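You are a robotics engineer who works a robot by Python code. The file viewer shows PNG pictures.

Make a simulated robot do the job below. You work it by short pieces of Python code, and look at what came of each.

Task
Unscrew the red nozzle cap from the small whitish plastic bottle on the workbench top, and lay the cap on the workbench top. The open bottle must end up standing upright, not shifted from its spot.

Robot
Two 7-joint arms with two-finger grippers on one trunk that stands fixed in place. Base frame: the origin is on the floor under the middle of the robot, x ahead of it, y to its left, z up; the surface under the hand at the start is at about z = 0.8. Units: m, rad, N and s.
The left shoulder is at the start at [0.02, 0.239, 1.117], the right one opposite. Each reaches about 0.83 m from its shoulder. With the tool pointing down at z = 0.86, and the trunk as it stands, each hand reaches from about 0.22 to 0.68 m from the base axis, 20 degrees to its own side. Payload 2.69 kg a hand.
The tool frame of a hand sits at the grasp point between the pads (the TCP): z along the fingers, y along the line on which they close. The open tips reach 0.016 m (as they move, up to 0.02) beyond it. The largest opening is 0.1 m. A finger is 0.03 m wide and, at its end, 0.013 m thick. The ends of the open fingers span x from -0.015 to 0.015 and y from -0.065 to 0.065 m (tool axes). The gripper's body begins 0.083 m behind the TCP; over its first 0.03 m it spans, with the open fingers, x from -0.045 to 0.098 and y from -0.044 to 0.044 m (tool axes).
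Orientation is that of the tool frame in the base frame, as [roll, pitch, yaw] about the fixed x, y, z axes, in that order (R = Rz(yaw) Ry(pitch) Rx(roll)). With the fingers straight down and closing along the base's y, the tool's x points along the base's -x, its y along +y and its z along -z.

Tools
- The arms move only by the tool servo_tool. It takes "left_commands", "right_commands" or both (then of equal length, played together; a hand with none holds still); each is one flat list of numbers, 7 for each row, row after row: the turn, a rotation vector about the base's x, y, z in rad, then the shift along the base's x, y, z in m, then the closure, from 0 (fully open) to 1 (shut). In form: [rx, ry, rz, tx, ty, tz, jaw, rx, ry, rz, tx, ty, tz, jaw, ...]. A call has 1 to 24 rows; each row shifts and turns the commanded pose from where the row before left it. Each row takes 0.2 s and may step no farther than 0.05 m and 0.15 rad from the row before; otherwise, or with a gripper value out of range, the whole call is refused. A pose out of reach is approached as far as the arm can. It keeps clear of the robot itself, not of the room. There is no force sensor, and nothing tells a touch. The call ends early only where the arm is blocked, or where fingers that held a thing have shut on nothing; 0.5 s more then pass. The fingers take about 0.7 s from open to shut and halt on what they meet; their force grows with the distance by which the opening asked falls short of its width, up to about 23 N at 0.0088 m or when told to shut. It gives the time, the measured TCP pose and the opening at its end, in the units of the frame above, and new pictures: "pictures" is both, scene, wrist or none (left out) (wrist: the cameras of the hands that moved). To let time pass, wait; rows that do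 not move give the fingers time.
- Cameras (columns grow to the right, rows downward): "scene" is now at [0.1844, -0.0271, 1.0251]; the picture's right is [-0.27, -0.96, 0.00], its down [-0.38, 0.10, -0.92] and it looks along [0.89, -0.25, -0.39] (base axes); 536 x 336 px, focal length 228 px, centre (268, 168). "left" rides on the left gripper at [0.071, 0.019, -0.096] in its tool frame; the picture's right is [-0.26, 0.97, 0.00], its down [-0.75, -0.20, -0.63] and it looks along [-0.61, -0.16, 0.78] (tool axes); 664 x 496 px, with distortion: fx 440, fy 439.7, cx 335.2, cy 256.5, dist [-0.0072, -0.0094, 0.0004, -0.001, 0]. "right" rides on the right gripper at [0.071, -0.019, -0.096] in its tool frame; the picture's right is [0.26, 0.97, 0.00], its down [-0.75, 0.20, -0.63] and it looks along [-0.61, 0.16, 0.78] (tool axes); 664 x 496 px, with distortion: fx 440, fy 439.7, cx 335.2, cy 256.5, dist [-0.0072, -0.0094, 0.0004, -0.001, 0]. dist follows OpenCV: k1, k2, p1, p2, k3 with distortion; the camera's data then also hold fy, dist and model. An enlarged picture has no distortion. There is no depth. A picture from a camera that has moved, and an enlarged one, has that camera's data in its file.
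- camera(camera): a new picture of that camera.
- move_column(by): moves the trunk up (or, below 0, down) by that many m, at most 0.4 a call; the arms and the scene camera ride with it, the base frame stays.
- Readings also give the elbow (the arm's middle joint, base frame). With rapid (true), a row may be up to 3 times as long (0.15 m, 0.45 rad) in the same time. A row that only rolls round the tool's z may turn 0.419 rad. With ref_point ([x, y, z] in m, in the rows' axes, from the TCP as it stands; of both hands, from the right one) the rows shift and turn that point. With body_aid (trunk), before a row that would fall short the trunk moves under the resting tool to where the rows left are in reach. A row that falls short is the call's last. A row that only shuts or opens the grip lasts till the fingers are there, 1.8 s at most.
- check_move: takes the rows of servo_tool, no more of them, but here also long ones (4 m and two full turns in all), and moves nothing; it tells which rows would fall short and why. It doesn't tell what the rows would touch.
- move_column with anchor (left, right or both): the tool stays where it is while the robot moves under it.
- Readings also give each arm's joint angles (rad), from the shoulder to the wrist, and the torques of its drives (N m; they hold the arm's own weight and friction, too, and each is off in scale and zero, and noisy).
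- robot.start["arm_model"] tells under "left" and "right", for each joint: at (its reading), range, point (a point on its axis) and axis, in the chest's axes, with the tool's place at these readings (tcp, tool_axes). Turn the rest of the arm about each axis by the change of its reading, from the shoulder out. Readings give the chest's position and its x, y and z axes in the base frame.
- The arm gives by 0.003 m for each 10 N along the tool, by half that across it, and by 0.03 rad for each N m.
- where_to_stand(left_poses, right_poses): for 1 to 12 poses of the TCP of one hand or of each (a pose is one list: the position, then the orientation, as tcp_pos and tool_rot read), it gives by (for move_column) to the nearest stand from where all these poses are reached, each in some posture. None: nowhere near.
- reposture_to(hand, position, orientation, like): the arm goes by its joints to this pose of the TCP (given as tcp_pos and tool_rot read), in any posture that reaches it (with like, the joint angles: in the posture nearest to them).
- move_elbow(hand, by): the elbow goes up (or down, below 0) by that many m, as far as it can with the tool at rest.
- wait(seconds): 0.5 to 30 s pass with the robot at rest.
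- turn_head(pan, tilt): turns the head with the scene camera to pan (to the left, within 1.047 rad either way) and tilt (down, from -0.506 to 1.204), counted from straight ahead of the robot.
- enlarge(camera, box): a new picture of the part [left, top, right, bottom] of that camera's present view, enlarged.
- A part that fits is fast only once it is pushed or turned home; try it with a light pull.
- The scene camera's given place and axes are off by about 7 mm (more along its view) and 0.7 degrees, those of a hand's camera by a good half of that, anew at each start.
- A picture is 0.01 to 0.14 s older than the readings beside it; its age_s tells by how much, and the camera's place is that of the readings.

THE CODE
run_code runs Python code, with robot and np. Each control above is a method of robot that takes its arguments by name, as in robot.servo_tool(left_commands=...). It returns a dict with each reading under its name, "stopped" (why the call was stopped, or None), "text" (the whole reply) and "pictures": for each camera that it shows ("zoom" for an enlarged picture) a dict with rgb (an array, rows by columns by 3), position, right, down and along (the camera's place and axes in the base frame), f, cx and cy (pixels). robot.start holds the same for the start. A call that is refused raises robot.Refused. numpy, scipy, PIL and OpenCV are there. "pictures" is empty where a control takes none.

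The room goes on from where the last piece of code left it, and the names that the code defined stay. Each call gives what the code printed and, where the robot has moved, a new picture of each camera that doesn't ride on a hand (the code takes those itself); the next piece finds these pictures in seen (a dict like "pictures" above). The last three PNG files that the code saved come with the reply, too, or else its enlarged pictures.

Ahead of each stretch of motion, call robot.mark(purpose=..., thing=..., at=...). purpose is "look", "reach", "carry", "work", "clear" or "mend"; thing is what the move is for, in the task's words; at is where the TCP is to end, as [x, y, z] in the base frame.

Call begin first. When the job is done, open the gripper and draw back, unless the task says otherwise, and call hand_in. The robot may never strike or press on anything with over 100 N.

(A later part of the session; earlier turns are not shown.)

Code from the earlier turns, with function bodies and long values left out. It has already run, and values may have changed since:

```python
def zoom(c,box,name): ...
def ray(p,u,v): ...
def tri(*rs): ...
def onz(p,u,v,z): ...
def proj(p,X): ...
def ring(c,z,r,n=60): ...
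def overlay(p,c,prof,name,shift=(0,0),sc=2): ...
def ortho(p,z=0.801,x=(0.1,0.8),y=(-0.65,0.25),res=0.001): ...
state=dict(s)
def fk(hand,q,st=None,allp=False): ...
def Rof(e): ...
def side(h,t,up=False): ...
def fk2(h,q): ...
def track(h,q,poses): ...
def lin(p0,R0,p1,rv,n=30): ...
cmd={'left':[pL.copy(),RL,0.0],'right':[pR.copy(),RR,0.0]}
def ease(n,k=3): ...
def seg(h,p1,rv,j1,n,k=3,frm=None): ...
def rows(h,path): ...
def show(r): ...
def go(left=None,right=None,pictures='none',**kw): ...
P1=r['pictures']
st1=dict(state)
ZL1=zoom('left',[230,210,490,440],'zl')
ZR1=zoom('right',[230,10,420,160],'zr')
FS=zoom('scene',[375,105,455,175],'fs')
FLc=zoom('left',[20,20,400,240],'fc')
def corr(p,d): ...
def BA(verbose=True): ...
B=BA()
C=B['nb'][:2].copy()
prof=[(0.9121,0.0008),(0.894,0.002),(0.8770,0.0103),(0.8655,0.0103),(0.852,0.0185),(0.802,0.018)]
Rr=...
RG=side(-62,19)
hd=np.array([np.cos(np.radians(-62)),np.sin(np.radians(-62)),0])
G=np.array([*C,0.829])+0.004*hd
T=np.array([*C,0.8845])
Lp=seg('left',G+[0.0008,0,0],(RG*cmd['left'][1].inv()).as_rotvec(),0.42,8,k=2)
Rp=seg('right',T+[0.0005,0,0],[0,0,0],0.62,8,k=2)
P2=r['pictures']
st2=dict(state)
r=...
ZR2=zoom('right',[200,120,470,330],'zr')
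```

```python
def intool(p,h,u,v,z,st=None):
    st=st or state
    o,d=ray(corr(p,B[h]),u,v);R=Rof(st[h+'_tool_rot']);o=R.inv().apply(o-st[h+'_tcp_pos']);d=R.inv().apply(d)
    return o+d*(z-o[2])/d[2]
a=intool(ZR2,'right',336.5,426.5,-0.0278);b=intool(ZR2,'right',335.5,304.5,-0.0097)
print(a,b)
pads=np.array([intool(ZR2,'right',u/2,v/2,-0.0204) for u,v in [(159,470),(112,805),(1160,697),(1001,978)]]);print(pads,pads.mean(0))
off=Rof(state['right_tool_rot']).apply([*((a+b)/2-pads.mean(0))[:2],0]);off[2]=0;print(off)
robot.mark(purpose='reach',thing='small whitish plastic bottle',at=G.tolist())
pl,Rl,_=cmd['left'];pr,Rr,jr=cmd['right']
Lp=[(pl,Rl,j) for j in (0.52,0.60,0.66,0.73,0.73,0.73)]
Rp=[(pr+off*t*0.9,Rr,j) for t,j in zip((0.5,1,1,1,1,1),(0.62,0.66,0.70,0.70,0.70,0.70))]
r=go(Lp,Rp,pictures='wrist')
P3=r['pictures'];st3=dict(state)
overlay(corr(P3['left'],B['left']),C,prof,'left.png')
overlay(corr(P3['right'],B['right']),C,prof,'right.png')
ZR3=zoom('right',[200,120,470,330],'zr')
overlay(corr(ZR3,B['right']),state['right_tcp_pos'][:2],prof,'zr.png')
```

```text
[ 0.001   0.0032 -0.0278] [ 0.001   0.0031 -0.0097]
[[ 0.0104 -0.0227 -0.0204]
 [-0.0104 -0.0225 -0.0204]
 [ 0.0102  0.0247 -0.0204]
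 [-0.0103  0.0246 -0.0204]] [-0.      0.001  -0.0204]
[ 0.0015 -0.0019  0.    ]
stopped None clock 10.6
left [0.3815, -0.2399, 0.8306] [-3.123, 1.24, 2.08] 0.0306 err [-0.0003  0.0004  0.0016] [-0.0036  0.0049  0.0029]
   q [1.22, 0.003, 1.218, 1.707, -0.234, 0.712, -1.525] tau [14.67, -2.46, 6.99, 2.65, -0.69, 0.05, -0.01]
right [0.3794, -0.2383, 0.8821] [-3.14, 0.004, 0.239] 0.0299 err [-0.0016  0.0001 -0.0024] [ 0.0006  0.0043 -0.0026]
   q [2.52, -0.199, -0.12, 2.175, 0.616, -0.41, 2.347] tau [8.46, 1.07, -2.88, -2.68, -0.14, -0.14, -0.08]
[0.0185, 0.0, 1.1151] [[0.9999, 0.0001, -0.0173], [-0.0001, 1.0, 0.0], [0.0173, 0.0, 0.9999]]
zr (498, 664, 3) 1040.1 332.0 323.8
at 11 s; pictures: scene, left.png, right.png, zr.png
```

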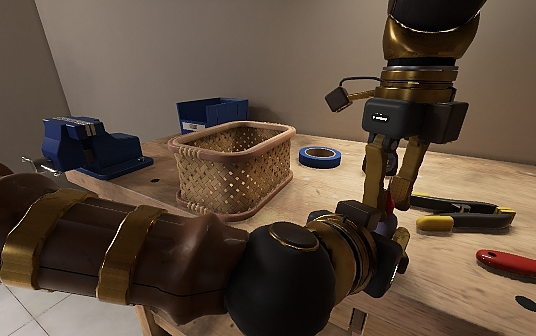

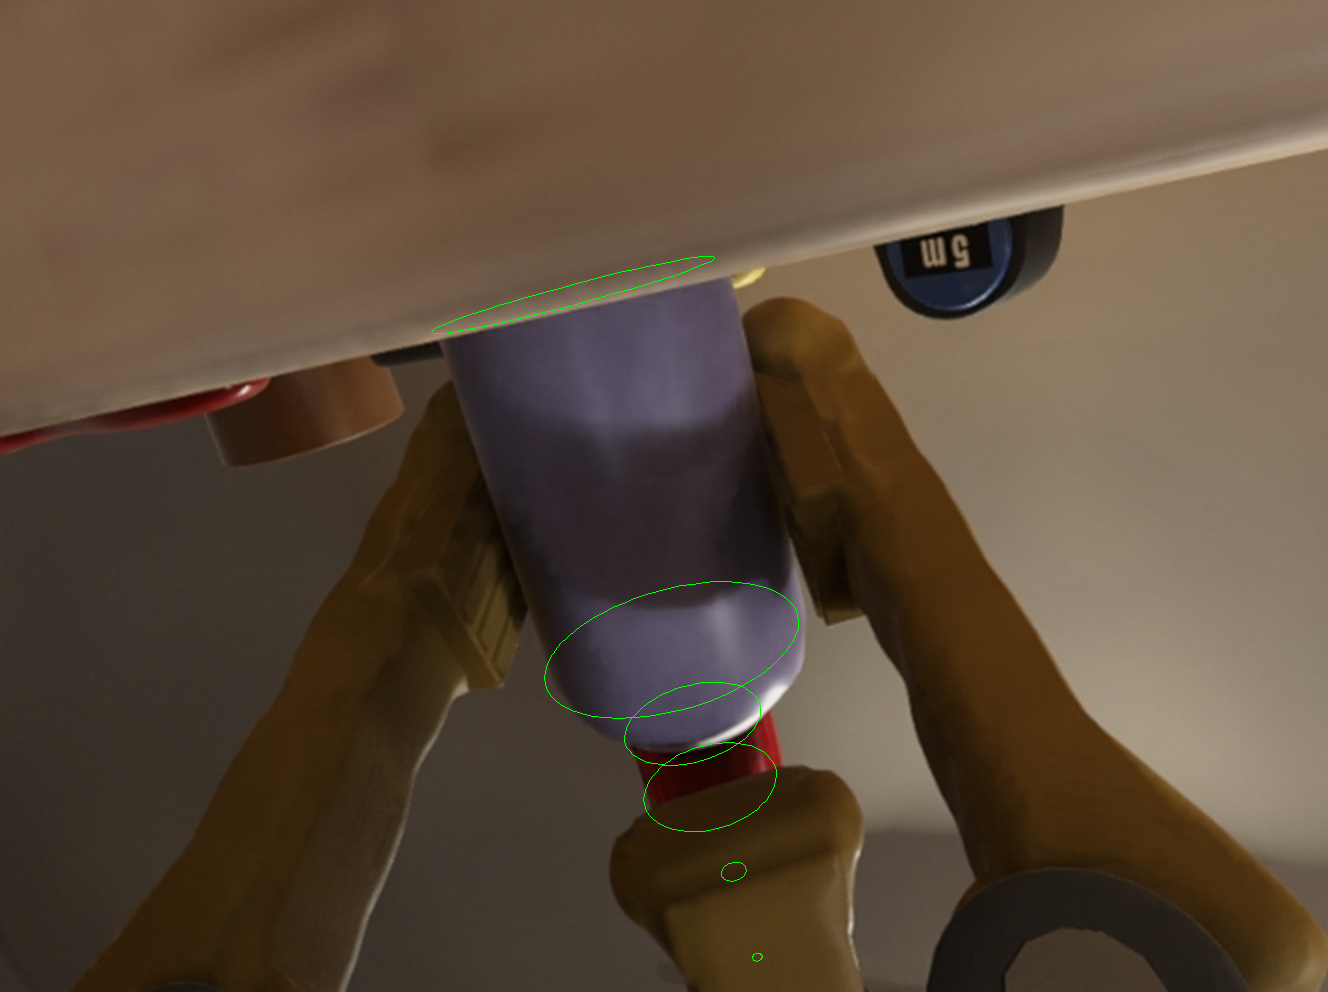

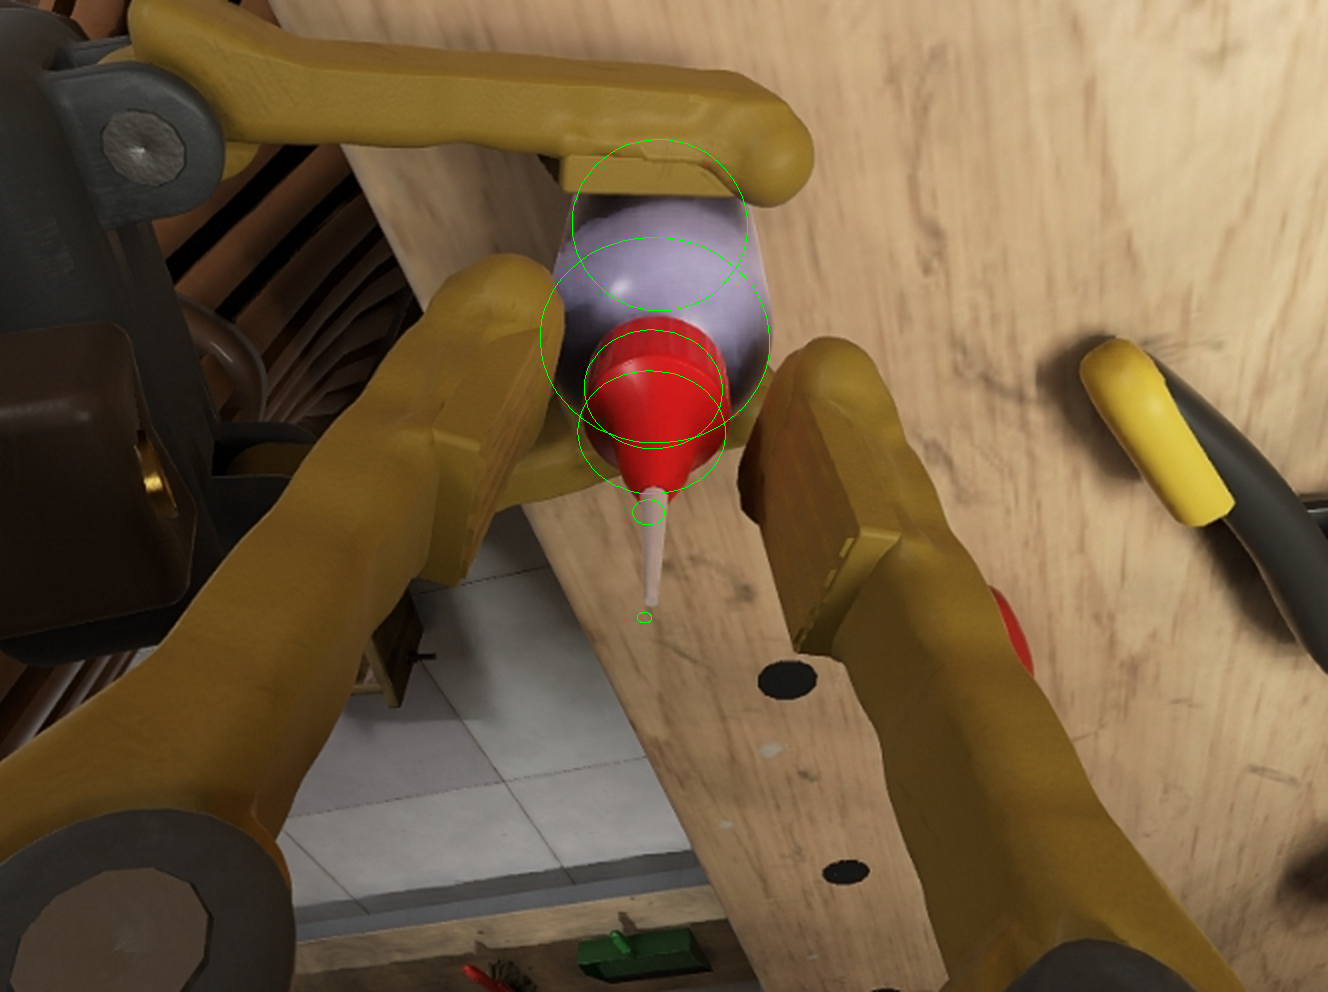

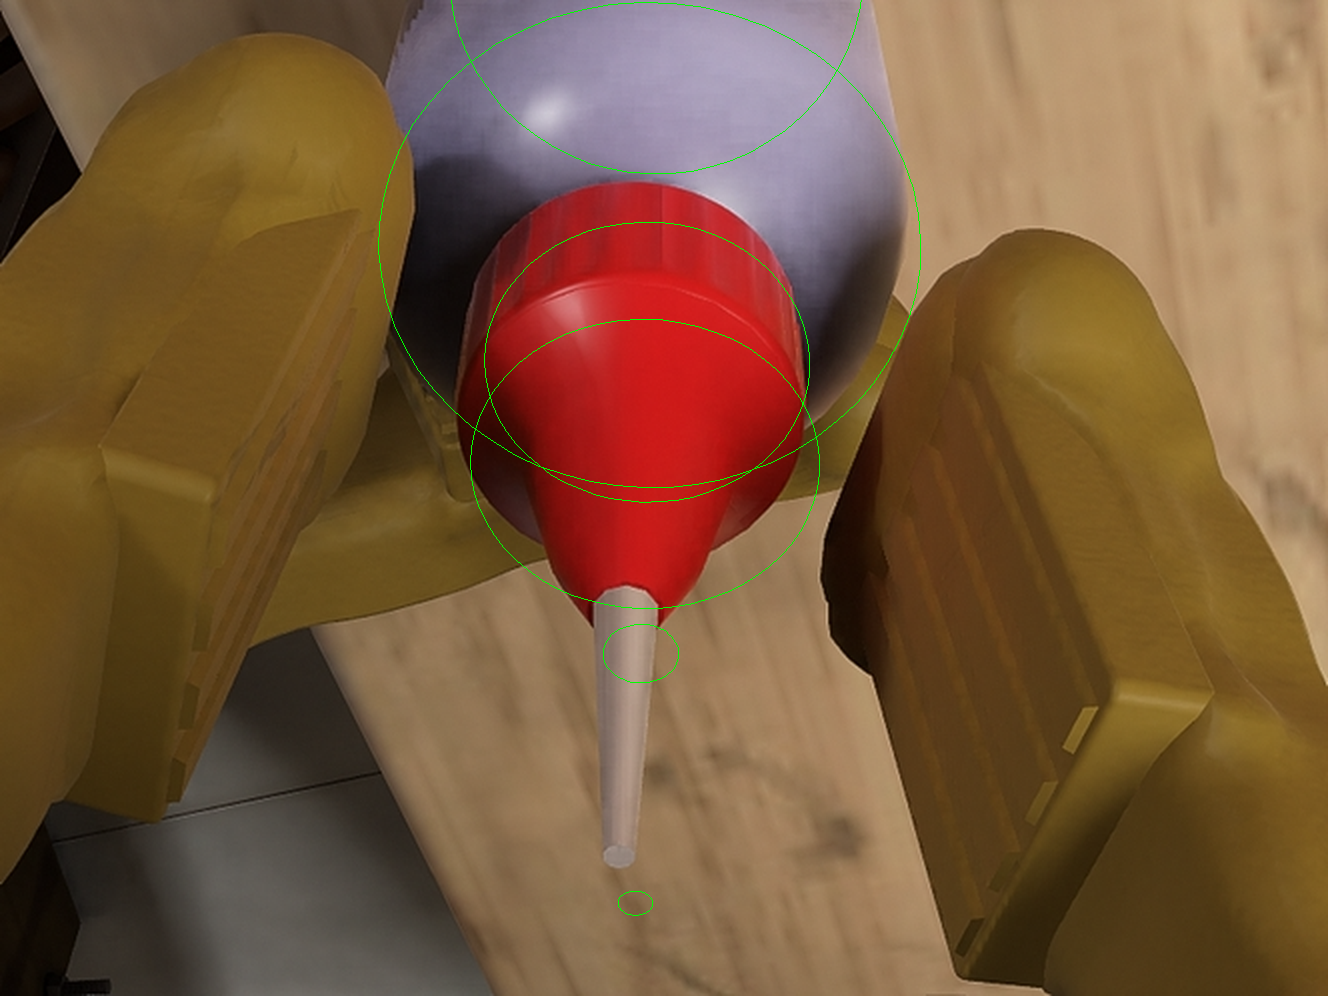

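```python
print(intool(ZR3,'right',309.5,428,-0.0278),intool(ZR3,'right',313,305,-0.0097))
robot.mark(purpose='reach',thing='red nozzle cap',at=cmd['right'][0].tolist())
pl,Rl,_=cmd['left'];pr,Rr,jr=cmd['right']
Lp=[(pl,Rl,j) for j in (0.79,0.79)]
Rp=[(pr,Rr,j) for j in (0.79,0.93)]
r=go(Lp,Rp,pictures='none')
st4=dict(state)
ZR4=zoom('right',[200,120,470,330],'zr')
ZL4=zoom('left',[230,270,490,465],'zl')
ZS4=zoom('scene',[350,160,440,260],'zs')
```

```text
[ 0.0005 -0.001  -0.0278] [ 0.0009 -0.0011 -0.0097]
stopped None clock 11.9
left [0.3809, -0.2401, 0.8306] [-3.136, 1.244, 2.066] 0.0303 err [-0.0009  0.0002  0.0016] [-0.0051 -0.0007  0.0012]
   q [1.216, 0.003, 1.22, 1.707, -0.244, 0.716, -1.525] tau [13.5, -3.02, 5.18, 2.37, -0.23, -0.05, -0.06]
right [0.3795, -0.2385, 0.8823] [-3.14, 0.008, 0.24] 0.0201 err [-0.0015 -0.0001 -0.0022] [-0.0004  0.0081 -0.0016]
   q [2.519, -0.202, -0.122, 2.171, 0.614, -0.417, 2.349] tau [8.61, 1.59, -3.87, -3.29, -0.2, -0.04, -0.15]
[0.0184, 0.0001, 1.1152] [[0.9999, 0.0, -0.0172], [0.0, 1.0, -0.0001], [0.0172, 0.0001, 0.9999]]
zr (498, 664, 3) 1040.1 332.0 323.8
zl (498, 664, 3) 1118.7 268.0 -34.5
zs (336, 536, 3) 766.7 -158.7 26.9
at 12 s; pictures: scene, zr.png, zl.png, zs.png
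```

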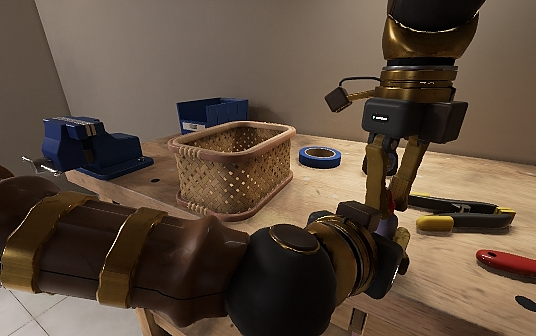

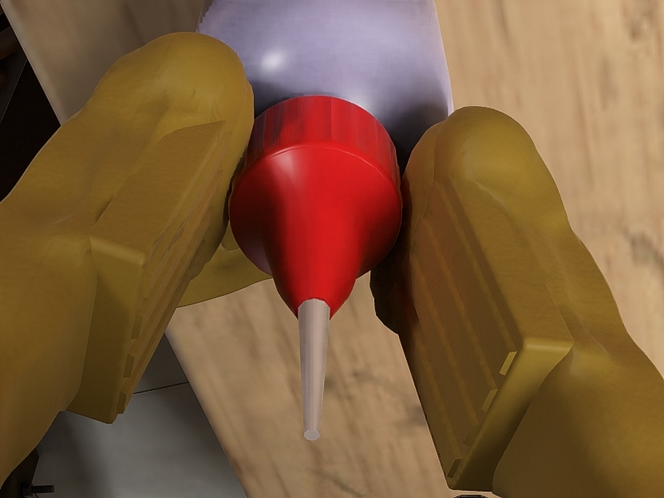

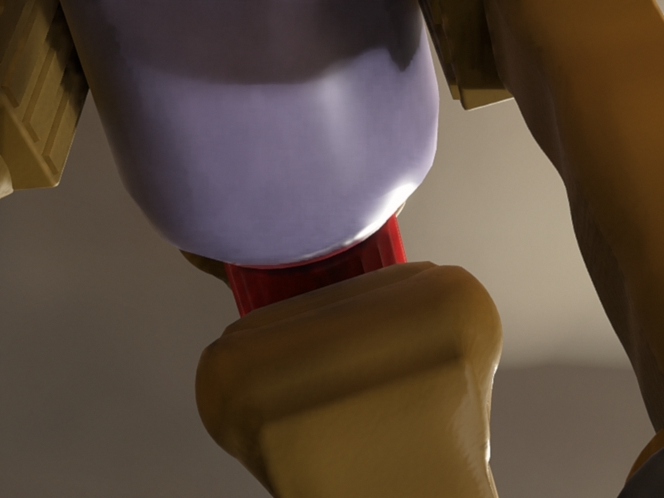

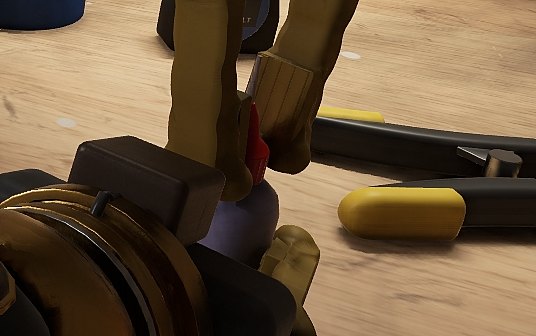

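```python
robot.mark(purpose='work',thing='red nozzle cap',at=(cmd['right'][0]+[0,0,0.003]).tolist())
Rp=seg('right',cmd['right'][0]+[0,0,0.0007],[0,0,1.57],0.93,12,k=2)
r=go(None,Rp,pictures='none');print(r['text'][-420:])
st5=dict(state)
ZR5=zoom('right',[200,120,470,330],'zr')
ZL5=zoom('left',[230,270,490,465],'zl')
ZS5=zoom('scene',[350,160,440,260],'zs')
```

```text
stopped None clock 14.6
left [0.38, -0.2414, 0.8305] [-3.137, 1.242, 2.064] 0.0303 err [-0.0018 -0.0011  0.0015] [-0.0032 -0.      0.0002]
   q [1.213, 0.002, 1.218, 1.703, -0.248, 0.714, -1.525] tau [13.36, -1.84, 5.07, 2.06, -0.18, 0.1, -0.02]
right [0.3791, -0.2396, 0.884] [3.14, 0.001, 1.812] 0.0201 err [-0.0019 -0.0012 -0.0012] [-0.0006 -0.0018  0.0004]
   q [2.532, 0.03, 0.017, 2.18, -0.106, -0.335, 1.428] tau [8.46, 0.25, -1.43, -3.11, -0.37, -0.37, -0.14]
[0.0203, -0.0007, 1.1163] [[0.9999, 0.0, -0.0171], [0.0, 1.0, -0.0001], [0.0171, 0.0001, 0.9999]]
, 0.03, 0.017, 2.18, -0.106, -0.335, 1.428]
right_joint torques: [8.46, 0.25, -1.43, -3.11, -0.37, -0.37, -0.14]
right_elbow: [0.2295, -0.2462, 1.3625]
right joints allow a turn about the tool's z of: [2.094, -5.411]
trunk travel left (down, up): [-0.344, 0.346]
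chest position: [0.0203, -0.0007, 1.1163]
chest axes: [[0.9999, 0.0, -0.0171], [0.0, 1.0, -0.0001], [0.0171, 0.0001, 0.9999]]
head pan, tilt: [-0.274, 0.382]
zr (498, 664, 3) 1040.1 332.0 323.8
zl (498, 664, 3) 1118.7 268.0 -34.5
zs (336, 536, 3) 766.7 -158.7 26.9
at 15 s; pictures: scene, zr.png, zl.png, zs.png
```

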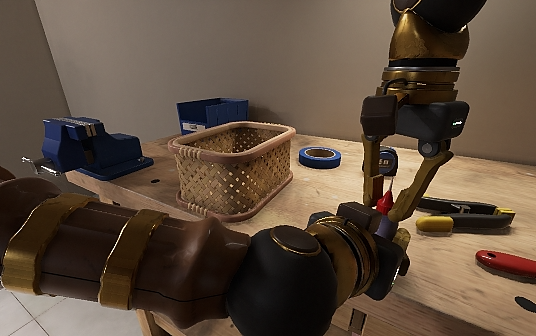

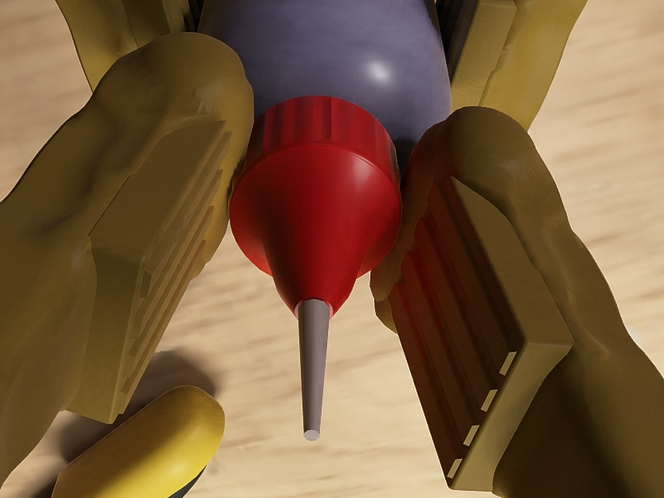

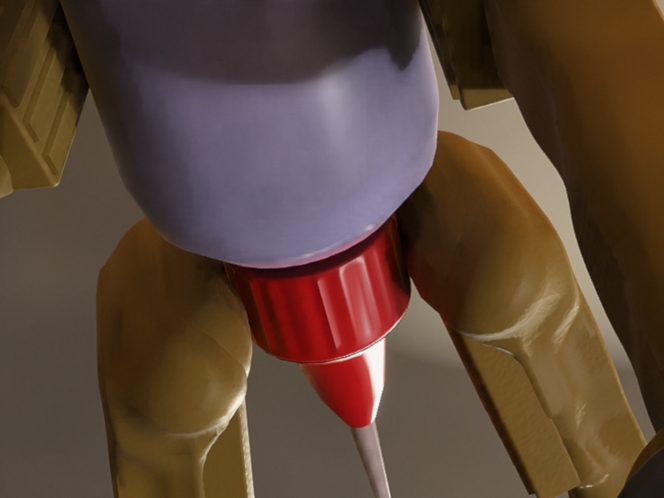

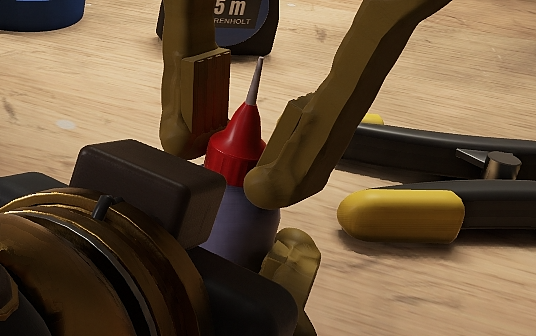

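```python
Rp=seg('right',cmd['right'][0]+[0.0003,0.0005,0.0013],[0,0,3.14],0.93,22,k=2)
r=go(None,Rp,pictures='none');print(r['text'][-320:])
st6=dict(state)
ZR6=zoom('right',[200,120,470,330],'zr')
ZL6=zoom('left',[230,270,490,465],'zl')
ZS6=zoom('scene',[350,160,440,260],'zs')
```

```text
stopped None clock 19.5
left [0.3795, -0.2408, 0.8325] [3.137, 1.246, 2.057] 0.0303 err [-0.0023 -0.0005  0.0035] [-0.0053 -0.0045  0.0019]
   q [1.213, 0.002, 1.218, 1.707, -0.25, 0.716, -1.527] tau [12.74, -0.8, 5.06, 1.72, -0.02, 0.33, 0.03]
right [0.3782, -0.239, 0.8863] [3.141, 0.005, -1.334] 0.0201 err [-0.0031 -0.0011 -0.0002] [ 0.0047  0.0018 -0.0024]
   q [2.417, 0.578, 0.403, 2.178, -1.201, -0.744, -0.785] tau [9.65, -2.76, 5.26, -2.17, -0.21, -0.58, -0.17]
[0.0205, -0.0007, 1.1161] [[0.9999, 0.0, -0.0173], [0.0, 1.0, -0.0001], [0.0173, 0.0001, 0.9999]]
0.58, -0.17]
right_elbow: [0.2231, -0.4045, 1.3077]
right joints allow a turn about the tool's z of: [5.411, -2.269]
trunk travel left (down, up): [-0.344, 0.346]
chest position: [0.0205, -0.0007, 1.1161]
chest axes: [[0.9999, 0.0, -0.0173], [0.0, 1.0, -0.0001], [0.0173, 0.0001, 0.9999]]
head pan, tilt: [-0.272, 0.382]
zr (498, 664, 3) 1040.1 332.0 323.8
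zl (498, 664, 3) 1118.7 268.0 -34.5
zs (336, 536, 3) 766.7 -158.7 26.9
at 19 s; pictures: scene, zr.png, zl.png, zs.png
```

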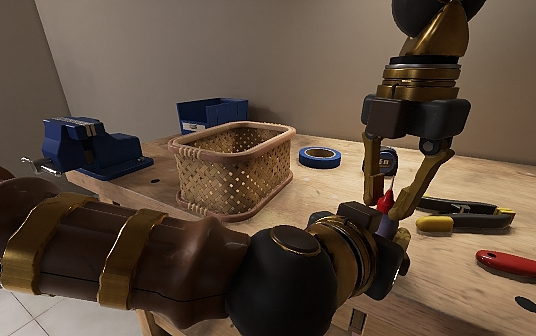

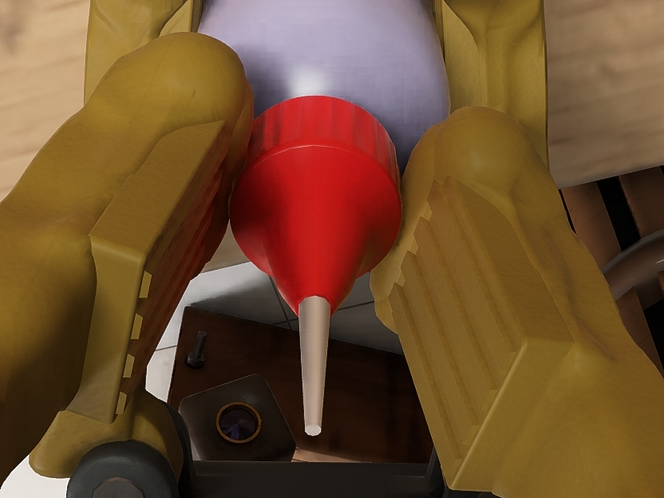

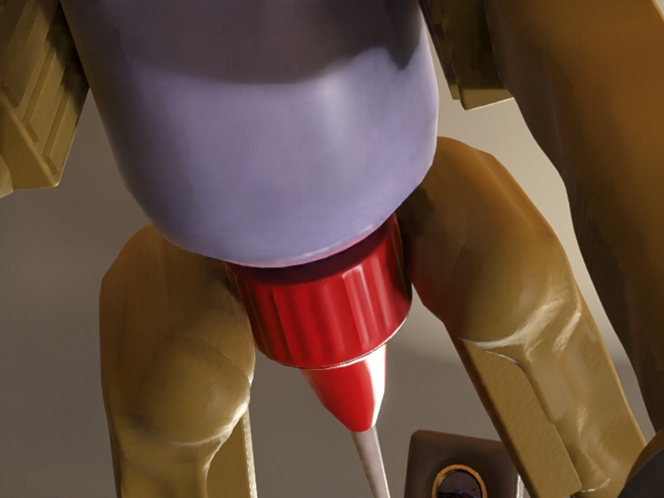

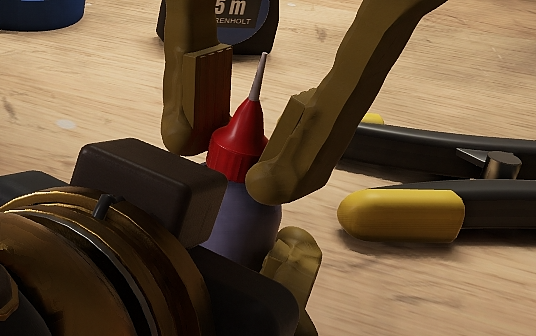

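```python
Rp=seg('right',cmd['right'][0]+[0,0,0.0006],[0,0,2.0],0.93,15,k=2)
r=go(None,Rp,pictures='none');print(r['text'][-320:])
st7=dict(state)
ZR7=zoom('right',[200,120,470,330],'zr')
ZL7=zoom('left',[230,270,490,465],'zl')
ZS7=zoom('scene',[350,160,440,260],'zs')
```

```text
stopped None clock 23.0
left [0.3808, -0.2414, 0.8309] [-3.135, 1.248, 2.065] 0.0303 err [-0.001  -0.0011  0.0019] [-0.0088 -0.0023 -0.0007]
   q [1.213, 0.003, 1.22, 1.705, -0.251, 0.714, -1.524] tau [13.84, -2.13, 5.33, 2.13, -0.19, 0.08, -0.03]
right [0.3787, -0.239, 0.8863] [-3.138, 0.0, 0.669] 0.0201 err [-0.0026 -0.0011 -0.0008] [0.0028 0.0022 0.0006]
   q [2.276, 0.768, 0.63, 2.175, -1.361, -0.977, -2.702] tau [8.28, -2.78, 6.99, -2.12, -0.13, -0.5, -0.15]
[0.018, -0.0003, 1.1158] [[0.9999, 0.0, -0.0172], [0.0, 1.0, 0.0001], [0.0172, -0.0001, 0.9999]]
 -0.5, -0.15]
right_elbow: [0.2224, -0.4503, 1.2548]
right joints allow a turn about the tool's z of: [6.283, -0.175]
trunk travel left (down, up): [-0.344, 0.346]
chest position: [0.018, -0.0003, 1.1158]
chest axes: [[0.9999, 0.0, -0.0172], [0.0, 1.0, 0.0001], [0.0172, -0.0001, 0.9999]]
head pan, tilt: [-0.272, 0.382]
zr (498, 664, 3) 1040.1 332.0 323.8
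zl (498, 664, 3) 1118.7 268.0 -34.5
zs (336, 536, 3) 766.7 -158.7 26.9
at 23 s; pictures: scene, zr.png, zl.png, zs.png
```

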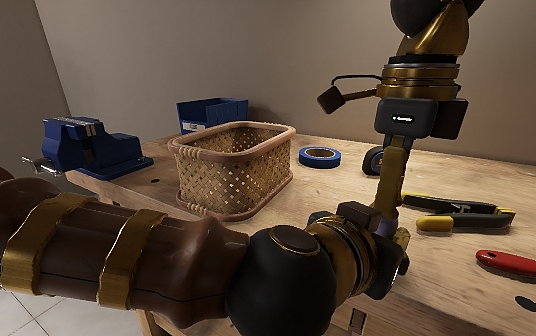

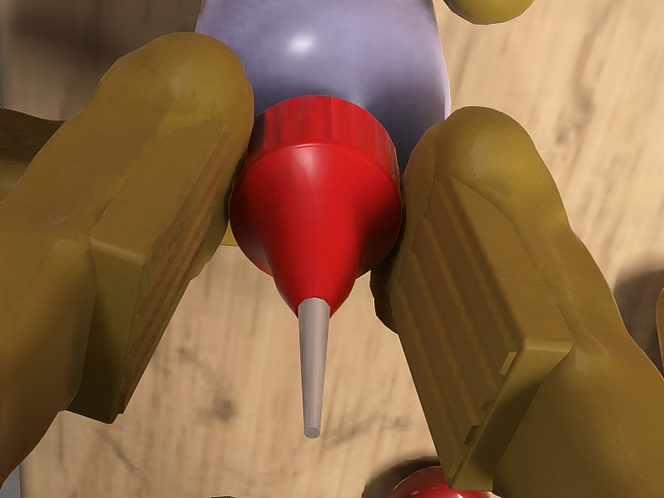

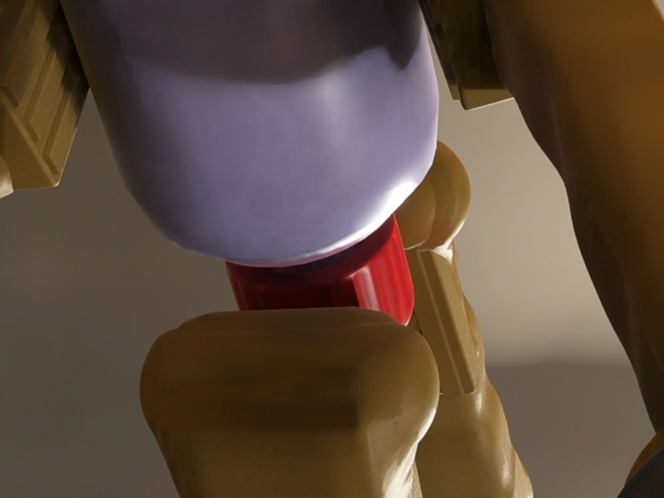

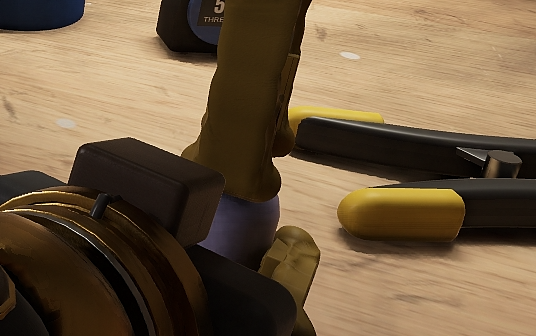

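```python
robot.mark(purpose='work',thing='red nozzle cap',at=(cmd['right'][0]+[0,0,0.004]).tolist())
Rp=seg('right',cmd['right'][0]+[0,0,0.004],[0,0,0],0.93,3,k=1)
r=go(None,Rp,pictures='none')
st8=dict(state)
ZR8=zoom('right',[200,120,470,330],'zr')
ZL8=zoom('left',[230,270,490,465],'zl')
ZS8=zoom('scene',[350,160,440,260],'zs')
```

```text
stopped None clock 23.9
left [0.3787, -0.2403, 0.832] [-3.138, 1.249, 2.061] 0.0303 err [-0.0031 -0.      0.003 ] [-0.0092 -0.0036 -0.0019]
   q [1.216, 0.003, 1.222, 1.71, -0.248, 0.717, -1.525] tau [12.07, -0.52, 3.23, 1.2, 0.46, 0.3, -0.04]
right [0.3786, -0.2387, 0.8874] [-3.138, 0.0, 0.669] 0.0201 err [-0.0027 -0.0008 -0.0037] [0.0028 0.0022 0.0006]
   q [2.283, 0.771, 0.63, 2.176, -1.356, -0.981, -2.704] tau [10.66, -2.63, 9.11, -1.93, 0.03, -0.65, -0.1]
[0.0181, -0.0003, 1.1158] [[0.9999, 0.0, -0.0173], [0.0, 1.0, 0.0001], [0.0173, -0.0001, 0.9999]]
zr (498, 664, 3) 1040.1 332.0 323.8
zl (498, 664, 3) 1118.7 268.0 -34.5
zs (336, 536, 3) 766.7 -158.7 26.9
at 24 s; pictures: scene, zr.png, zl.png, zs.png
```

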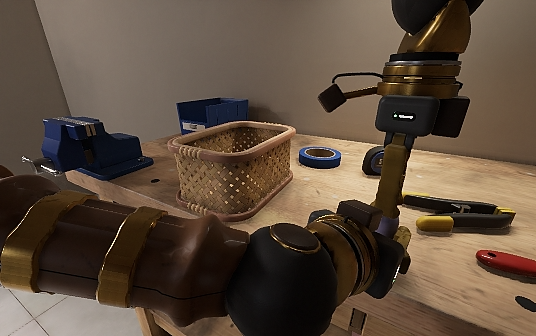

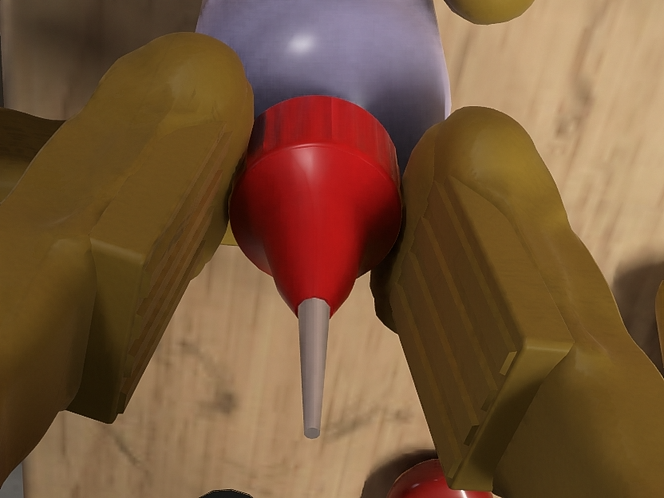

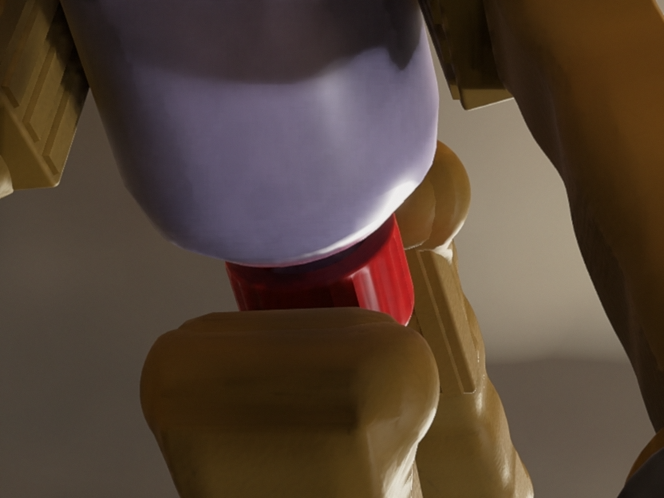

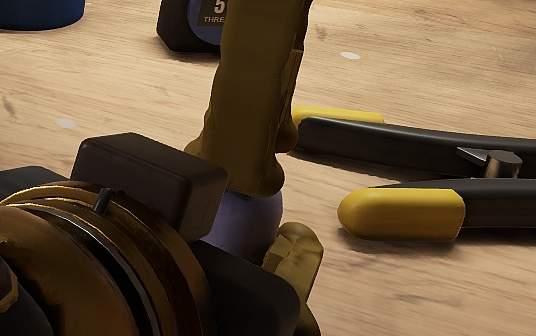

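```python
p0=cmd['right'][0]+[0,0,-0.004];R0=cmd['right'][1]
robot.mark(purpose='work',thing='red nozzle cap',at=p0.tolist())
Rp=[(p0,R0,0.93),(p0,R0,0.63)]+seg('right',p0,[0,0,-6.6],0.63,21,k=3,frm=[p0,R0,0.63])
r=go(None,Rp,pictures='none');print(r['text'][-320:])
st9=dict(state)
ZR9=zoom('right',[200,120,470,330],'zr')
ZL9=zoom('left',[230,270,490,465],'zl')
ZS9=zoom('scene',[350,160,440,260],'zs')
```

```text
stopped None clock 29.1
left [0.3814, -0.2416, 0.8303] [-3.134, 1.244, 2.067] 0.0303 err [-0.0004 -0.0013  0.0013] [-0.0054 -0.0001  0.0003]
   q [1.21, 0.005, 1.22, 1.703, -0.253, 0.714, -1.524] tau [13.45, -1.92, 5.29, 2.39, -0.25, 0.02, -0.04]
right [0.3793, -0.2389, 0.8871] [3.139, 0.0, 0.353] 0.0367 err [-0.002 -0.001  0.   ] [-0.0024 -0.0009  0.0014]
   q [2.531, -0.171, -0.103, 2.178, 0.534, -0.394, 2.302] tau [8.62, 0.65, -2.67, -2.58, -0.05, -0.03, -0.05]
[0.0179, 0.0006, 1.1166] [[0.9999, 0.0, -0.0172], [0.0, 1.0, 0.0], [0.0172, 0.0, 0.9999]]
-0.05, -0.03, -0.05]
right_elbow: [0.2269, -0.1881, 1.3604]
right joints allow a turn about the tool's z of: [0.698, -6.283]
trunk travel left (down, up): [-0.344, 0.346]
chest position: [0.0179, 0.0006, 1.1166]
chest axes: [[0.9999, 0.0, -0.0172], [0.0, 1.0, 0.0], [0.0172, 0.0, 0.9999]]
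head pan, tilt: [-0.272, 0.382]
zr (498, 664, 3) 1040.1 332.0 323.8
zl (498, 664, 3) 1118.7 268.0 -34.5
zs (336, 536, 3) 766.7 -158.7 26.9
at 29 s; pictures: scene, zr.png, zl.png, zs.png
```

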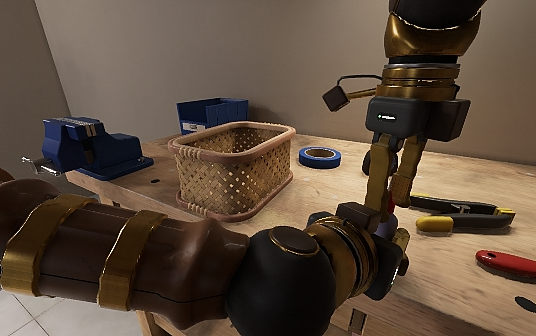

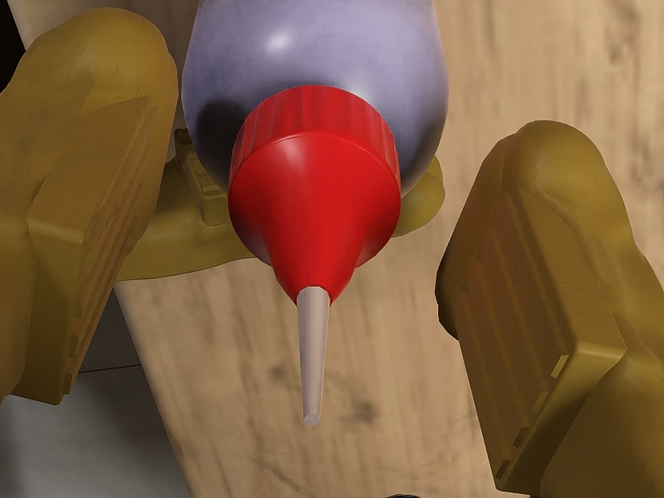

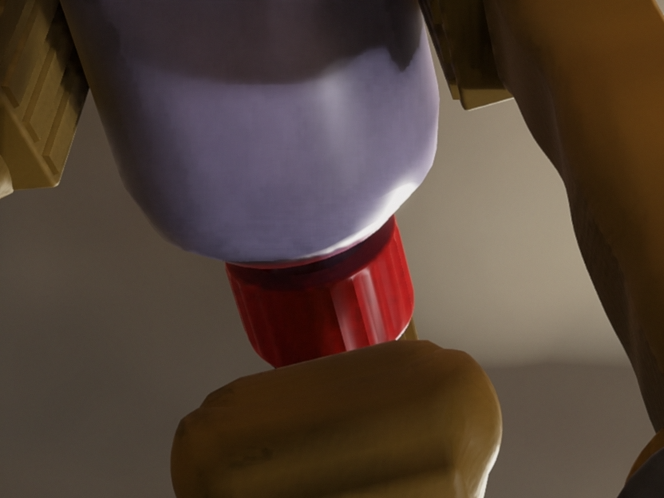

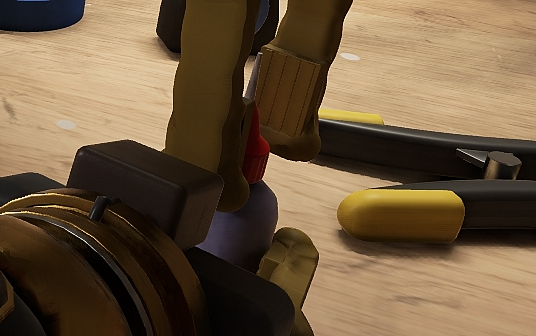

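```python
p0,R0,_=cmd['right']
robot.mark(purpose='work',thing='red nozzle cap',at=(p0+[0,0,0.003]).tolist())
Rp=[(p0,R0,0.93)]+seg('right',p0+[0,0,0.0028],[0,0,4.6],0.93,19,k=2,frm=[p0,R0,0.93])
try:
    r=go(None,Rp,pictures='none')
except robot.Refused as e:
    print('refused',e)
else:
    st10=dict(state)
    ZR10=zoom('right',[200,120,470,330],'zr')
    ZL10=zoom('left',[230,270,490,465],'zl')
    ZS10=zoom('scene',[350,160,440,260],'zs')
```

```text
stopped None clock 34.0
left [0.3809, -0.2418, 0.8304] [-3.14, 1.24, 2.058] 0.0303 err [-0.0009 -0.0015  0.0014] [-0.001   0.0001 -0.003 ]
   q [1.222, 0.002, 1.216, 1.707, -0.237, 0.716, -1.527] tau [12.83, -1.68, 5.76, 1.27, -0.25, 0.18, 0.0]
right [0.3784, -0.239, 0.8903] [3.131, 0.003, -1.329] 0.0203 err [-0.0029 -0.0011  0.0004] [0.0004 0.011  0.0026]
   q [2.417, 0.597, 0.431, 2.173, -1.194, -0.787, -0.796] tau [8.1, -2.5, 5.08, -2.51, -0.24, -0.36, -0.12]
[0.0187, -0.0006, 1.1166] [[0.9999, 0.0, -0.0171], [0.0, 1.0, -0.0001], [0.0171, 0.0001, 0.9999]]
zr (498, 664, 3) 1040.1 332.0 323.8
zl (498, 664, 3) 1118.7 268.0 -34.5
zs (336, 536, 3) 766.7 -158.7 26.9
at 34 s; pictures: scene, zr.png, zl.png, zs.png
```

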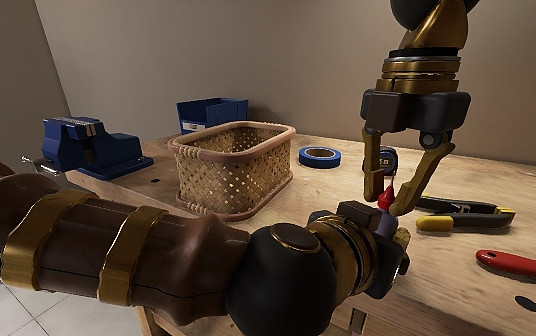

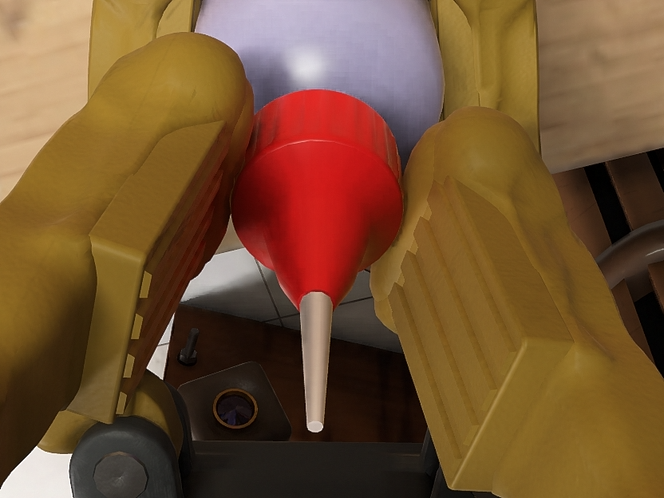

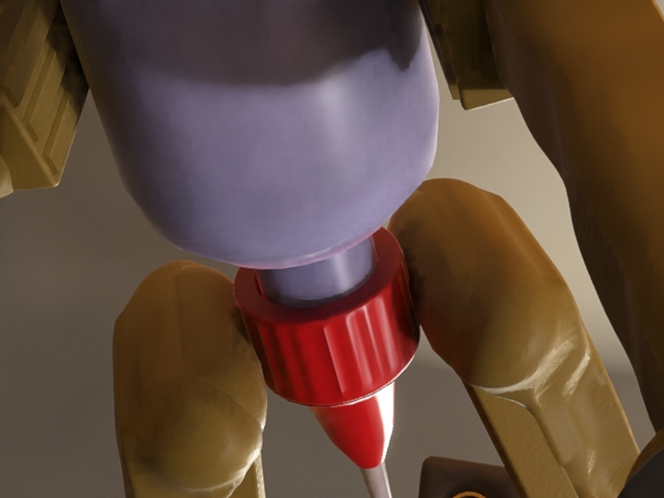

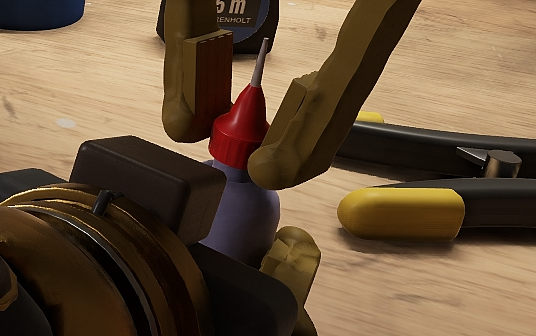

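```python
p0,R0,j=cmd['right']
D=np.array([0.491,-0.275,0.8215])
robot.mark(purpose='carry',thing='red nozzle cap',at=[0.491,-0.275,0.8195])
hz=[(0,0.002),(0,0.006),(0,0.012),(0,0.020),(0.05,0.028),(0.18,0.032),(0.36,0.030),(0.56,0.021),(0.75,0.006),(0.89,-0.012),(0.97,-0.030),(1,-0.046),(1,-0.057),(1,-0.064),(1,D[2]-p0[2])]
Rp=[(np.array([*(p0[:2]+(D[:2]-p0[:2])*a),p0[2]+b]),R0,j) for a,b in hz]
r=go(None,Rp,pictures='none')
st11=dict(state)
ZR11=zoom('right',[200,120,470,330],'zr')
ZL11=zoom('left',[130,70,660,465],'zl')
ZS11=zoom('scene',[310,160,420,250],'zs')
```

```text
stopped None clock 37.6
left [0.3811, -0.2414, 0.8304] [-3.138, 1.238, 2.059] 0.0303 err [-0.0007 -0.0011  0.0014] [ 0.0005  0.0016 -0.0039]
   q [1.22, 0.002, 1.216, 1.707, -0.239, 0.714, -1.527] tau [13.23, -2.04, 5.5, 1.88, -0.2, 0.15, -0.05]
right [0.4887, -0.2765, 0.8217] [3.141, 0.003, -1.331] 0.0203 err [-0.0023 -0.0015  0.0002] [0.0028 0.0013 0.0006]
   q [2.073, 0.555, 0.497, 1.67, -1.089, -0.803, -1.126] tau [10.66, -2.39, 5.33, -2.38, -0.2, -0.03, -0.01]
[0.0187, -0.0006, 1.1169] [[0.9999, 0.0, -0.0171], [0.0, 1.0, -0.0001], [0.0171, 0.0001, 0.9999]]
zr (498, 664, 3) 1040.1 332.0 323.8
zl (498, 664, 3) 546.0 255.3 235.2
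zs (336, 536, 3) 851.9 -94.1 29.9
at 38 s; pictures: scene, zr.png, zl.png, zs.png
```

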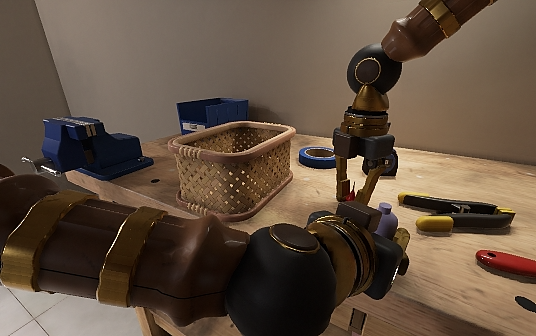

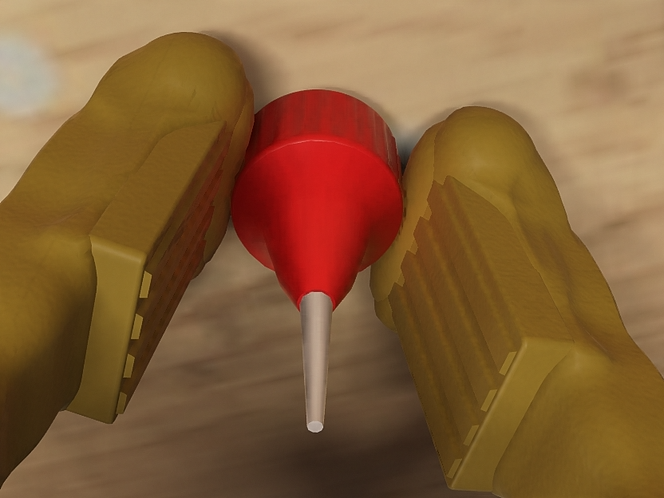

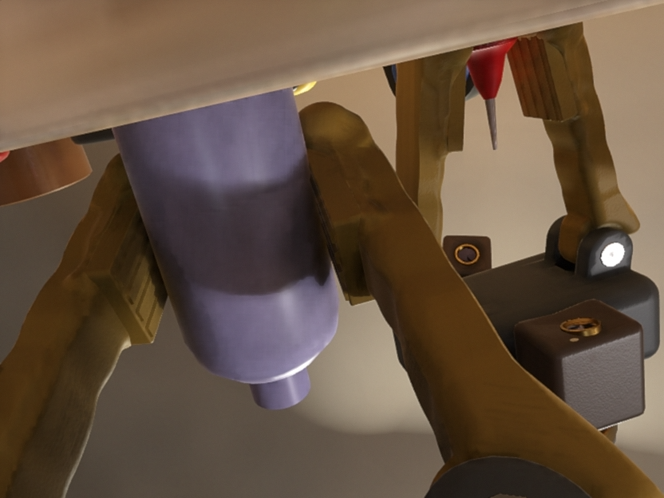

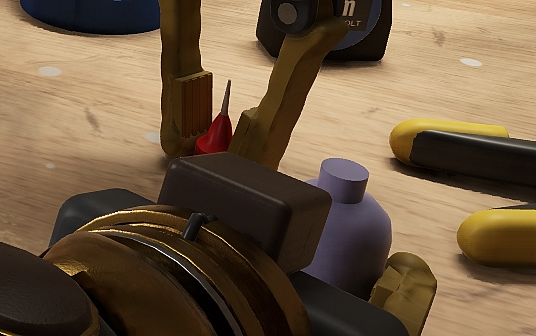

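```python
X,e=tri(ray(corr(ZL11,B['left']),495,149),ray(corr(ZS11,B['scene']),229,79.5),ray(corr(ZR11,B['right']),315,427))
print(X,e,'gap',X[2]-0.0471-0.7993)
X,e=tri(ray(corr(ZL11,B['left']),495,149),ray(corr(ZR11,B['right']),315,427));print(X,e,'gap',X[2]-0.0471-0.7993)
X,e=tri(ray(corr(ZS11,B['scene']),229,79.5),ray(corr(ZR11,B['right']),315,427));print(X,e,'gap',X[2]-0.0471-0.7993)
```

```text
[ 0.4893 -0.2747  0.8497] [0.0013, 0.0005, 0.001] gap 0.0032876110602947373
[ 0.4881 -0.2731  0.8483] [0.0009, 0.0009] gap 0.0019129164992546244
[ 0.4893 -0.2743  0.8504] [0.0003, 0.0003] gap 0.004040699726689301
at 38 s; pictures: none, as the robot has not moved
```

```python
p0,R0,j=cmd['right']
r=go(None,[(p0+[0,0,-0.002],R0,j),(p0+[0,0,-0.0032],R0,j)],pictures='none')
ZR12=zoom('right',[200,120,470,330],'zr')
ZL12=zoom('left',[130,70,660,465],'zl')
ZS12=zoom('scene',[310,160,420,250],'zs')
```

```text
stopped None clock 38.1
left [0.3811, -0.2414, 0.8304] [-3.138, 1.238, 2.059] 0.0303 err [-0.0007 -0.0011  0.0014] [ 0.0005  0.0016 -0.0039]
   q [1.22, 0.002, 1.216, 1.707, -0.239, 0.714, -1.527] tau [13.38, -1.86, 5.49, 1.94, -0.22, 0.13, -0.04]
right [0.4886, -0.2755, 0.819] [3.139, 0.003, -1.331] 0.0203 err [-0.0024 -0.0005  0.0007] [0.0023 0.0032 0.0006]
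   q [2.07, 0.555, 0.494, 1.67, -1.093, -0.798, -1.124] tau [10.75, -2.55, 5.49, -2.86, -0.21, -0.03, -0.03]
[0.0187, -0.0006, 1.1169] [[0.9999, 0.0, -0.0171], [0.0, 1.0, -0.0001], [0.0171, 0.0001, 0.9999]]
zr (498, 664, 3) 1040.1 332.0 323.8
zl (498, 664, 3) 546.0 255.3 235.2
zs (336, 536, 3) 851.9 -94.1 29.9
at 38 s; pictures: scene, zr.png, zl.png, zs.png
```

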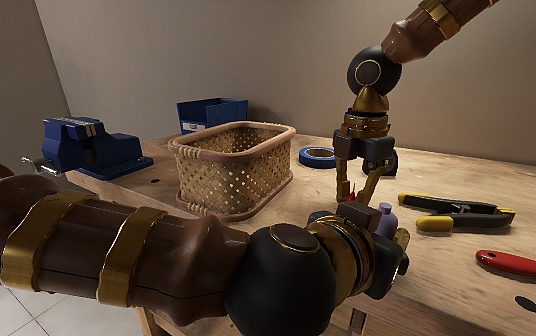

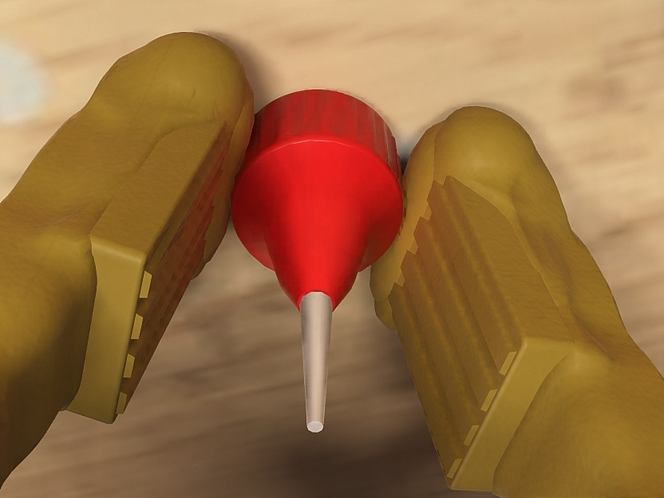

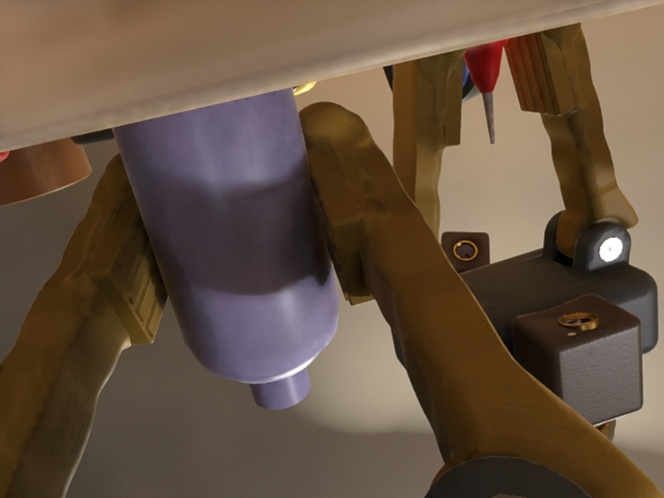

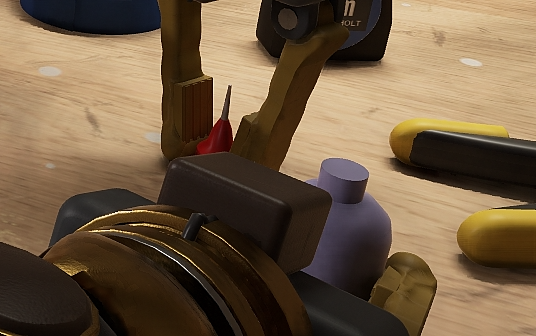

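```python
pr,Rr,_=cmd['right'];pl,Rl,_=cmd['left']
ER=pr+[0,0,0.15];EL=pl-0.10*Rl.as_matrix()[:,2]+[0,0,0.012]
robot.mark(purpose='clear',thing='red nozzle cap and small whitish plastic bottle',at=ER.tolist())
Rp=[(pr,Rr,0.76),(pr,Rr,0.58)]+seg('right',ER,[0,0,0],0.3,9,k=3,frm=[pr,Rr,0.58])
Lp=[(pl,Rl,0.62),(pl,Rl,0.36)]+seg('left',EL,[0,0,0],0.2,9,k=3,frm=[pl,Rl,0.36])
r=go(Lp,Rp,pictures='both')
if r:
    PF=r['pictures']
    bp=[(0.852,0.0185),(0.802,0.018),(0.8655,0.007)]
    overlay(corr(PF['left'],B['left']),C,bp,'left.png')
    overlay(corr(PF['right'],B['right']),C,bp,'right.png')
    ZSF=zoom('scene',[310,170,430,270],'zs');overlay(corr(ZSF,B['scene']),C,bp,'zs.png')
```

```text
stopped None clock 41.4
left [0.3353, -0.1574, 0.8742] [-3.136, 1.238, 2.064] 0.079 err [-0.0021 -0.0006  0.0006] [ 0.0002  0.0022 -0.0008]
   q [1.311, 0.232, 1.185, 2.138, -0.223, 0.897, -1.555] tau [14.17, -1.51, 6.32, 3.3, -0.68, 0.1, -0.01]
right [0.4879, -0.275, 0.9688] [3.139, 0.0, -1.328] 0.0706 err [-0.0031  0.      0.0005] [-0.0006  0.0025  0.0036]
   q [2.375, 0.614, 0.569, 1.702, -0.944, -1.11, -1.204] tau [10.29, -3.82, 6.83, -3.68, -0.08, -0.24, -0.12]
[0.0188, -0.0008, 1.1167] [[0.9999, 0.0, -0.0172], [0.0, 1.0, 0.0001], [0.0172, -0.0001, 0.9999]]
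zs (336, 536, 3) 766.7 -74.7 -6.7
at 41 s; pictures: scene, left.png, right.png, zs.png
```

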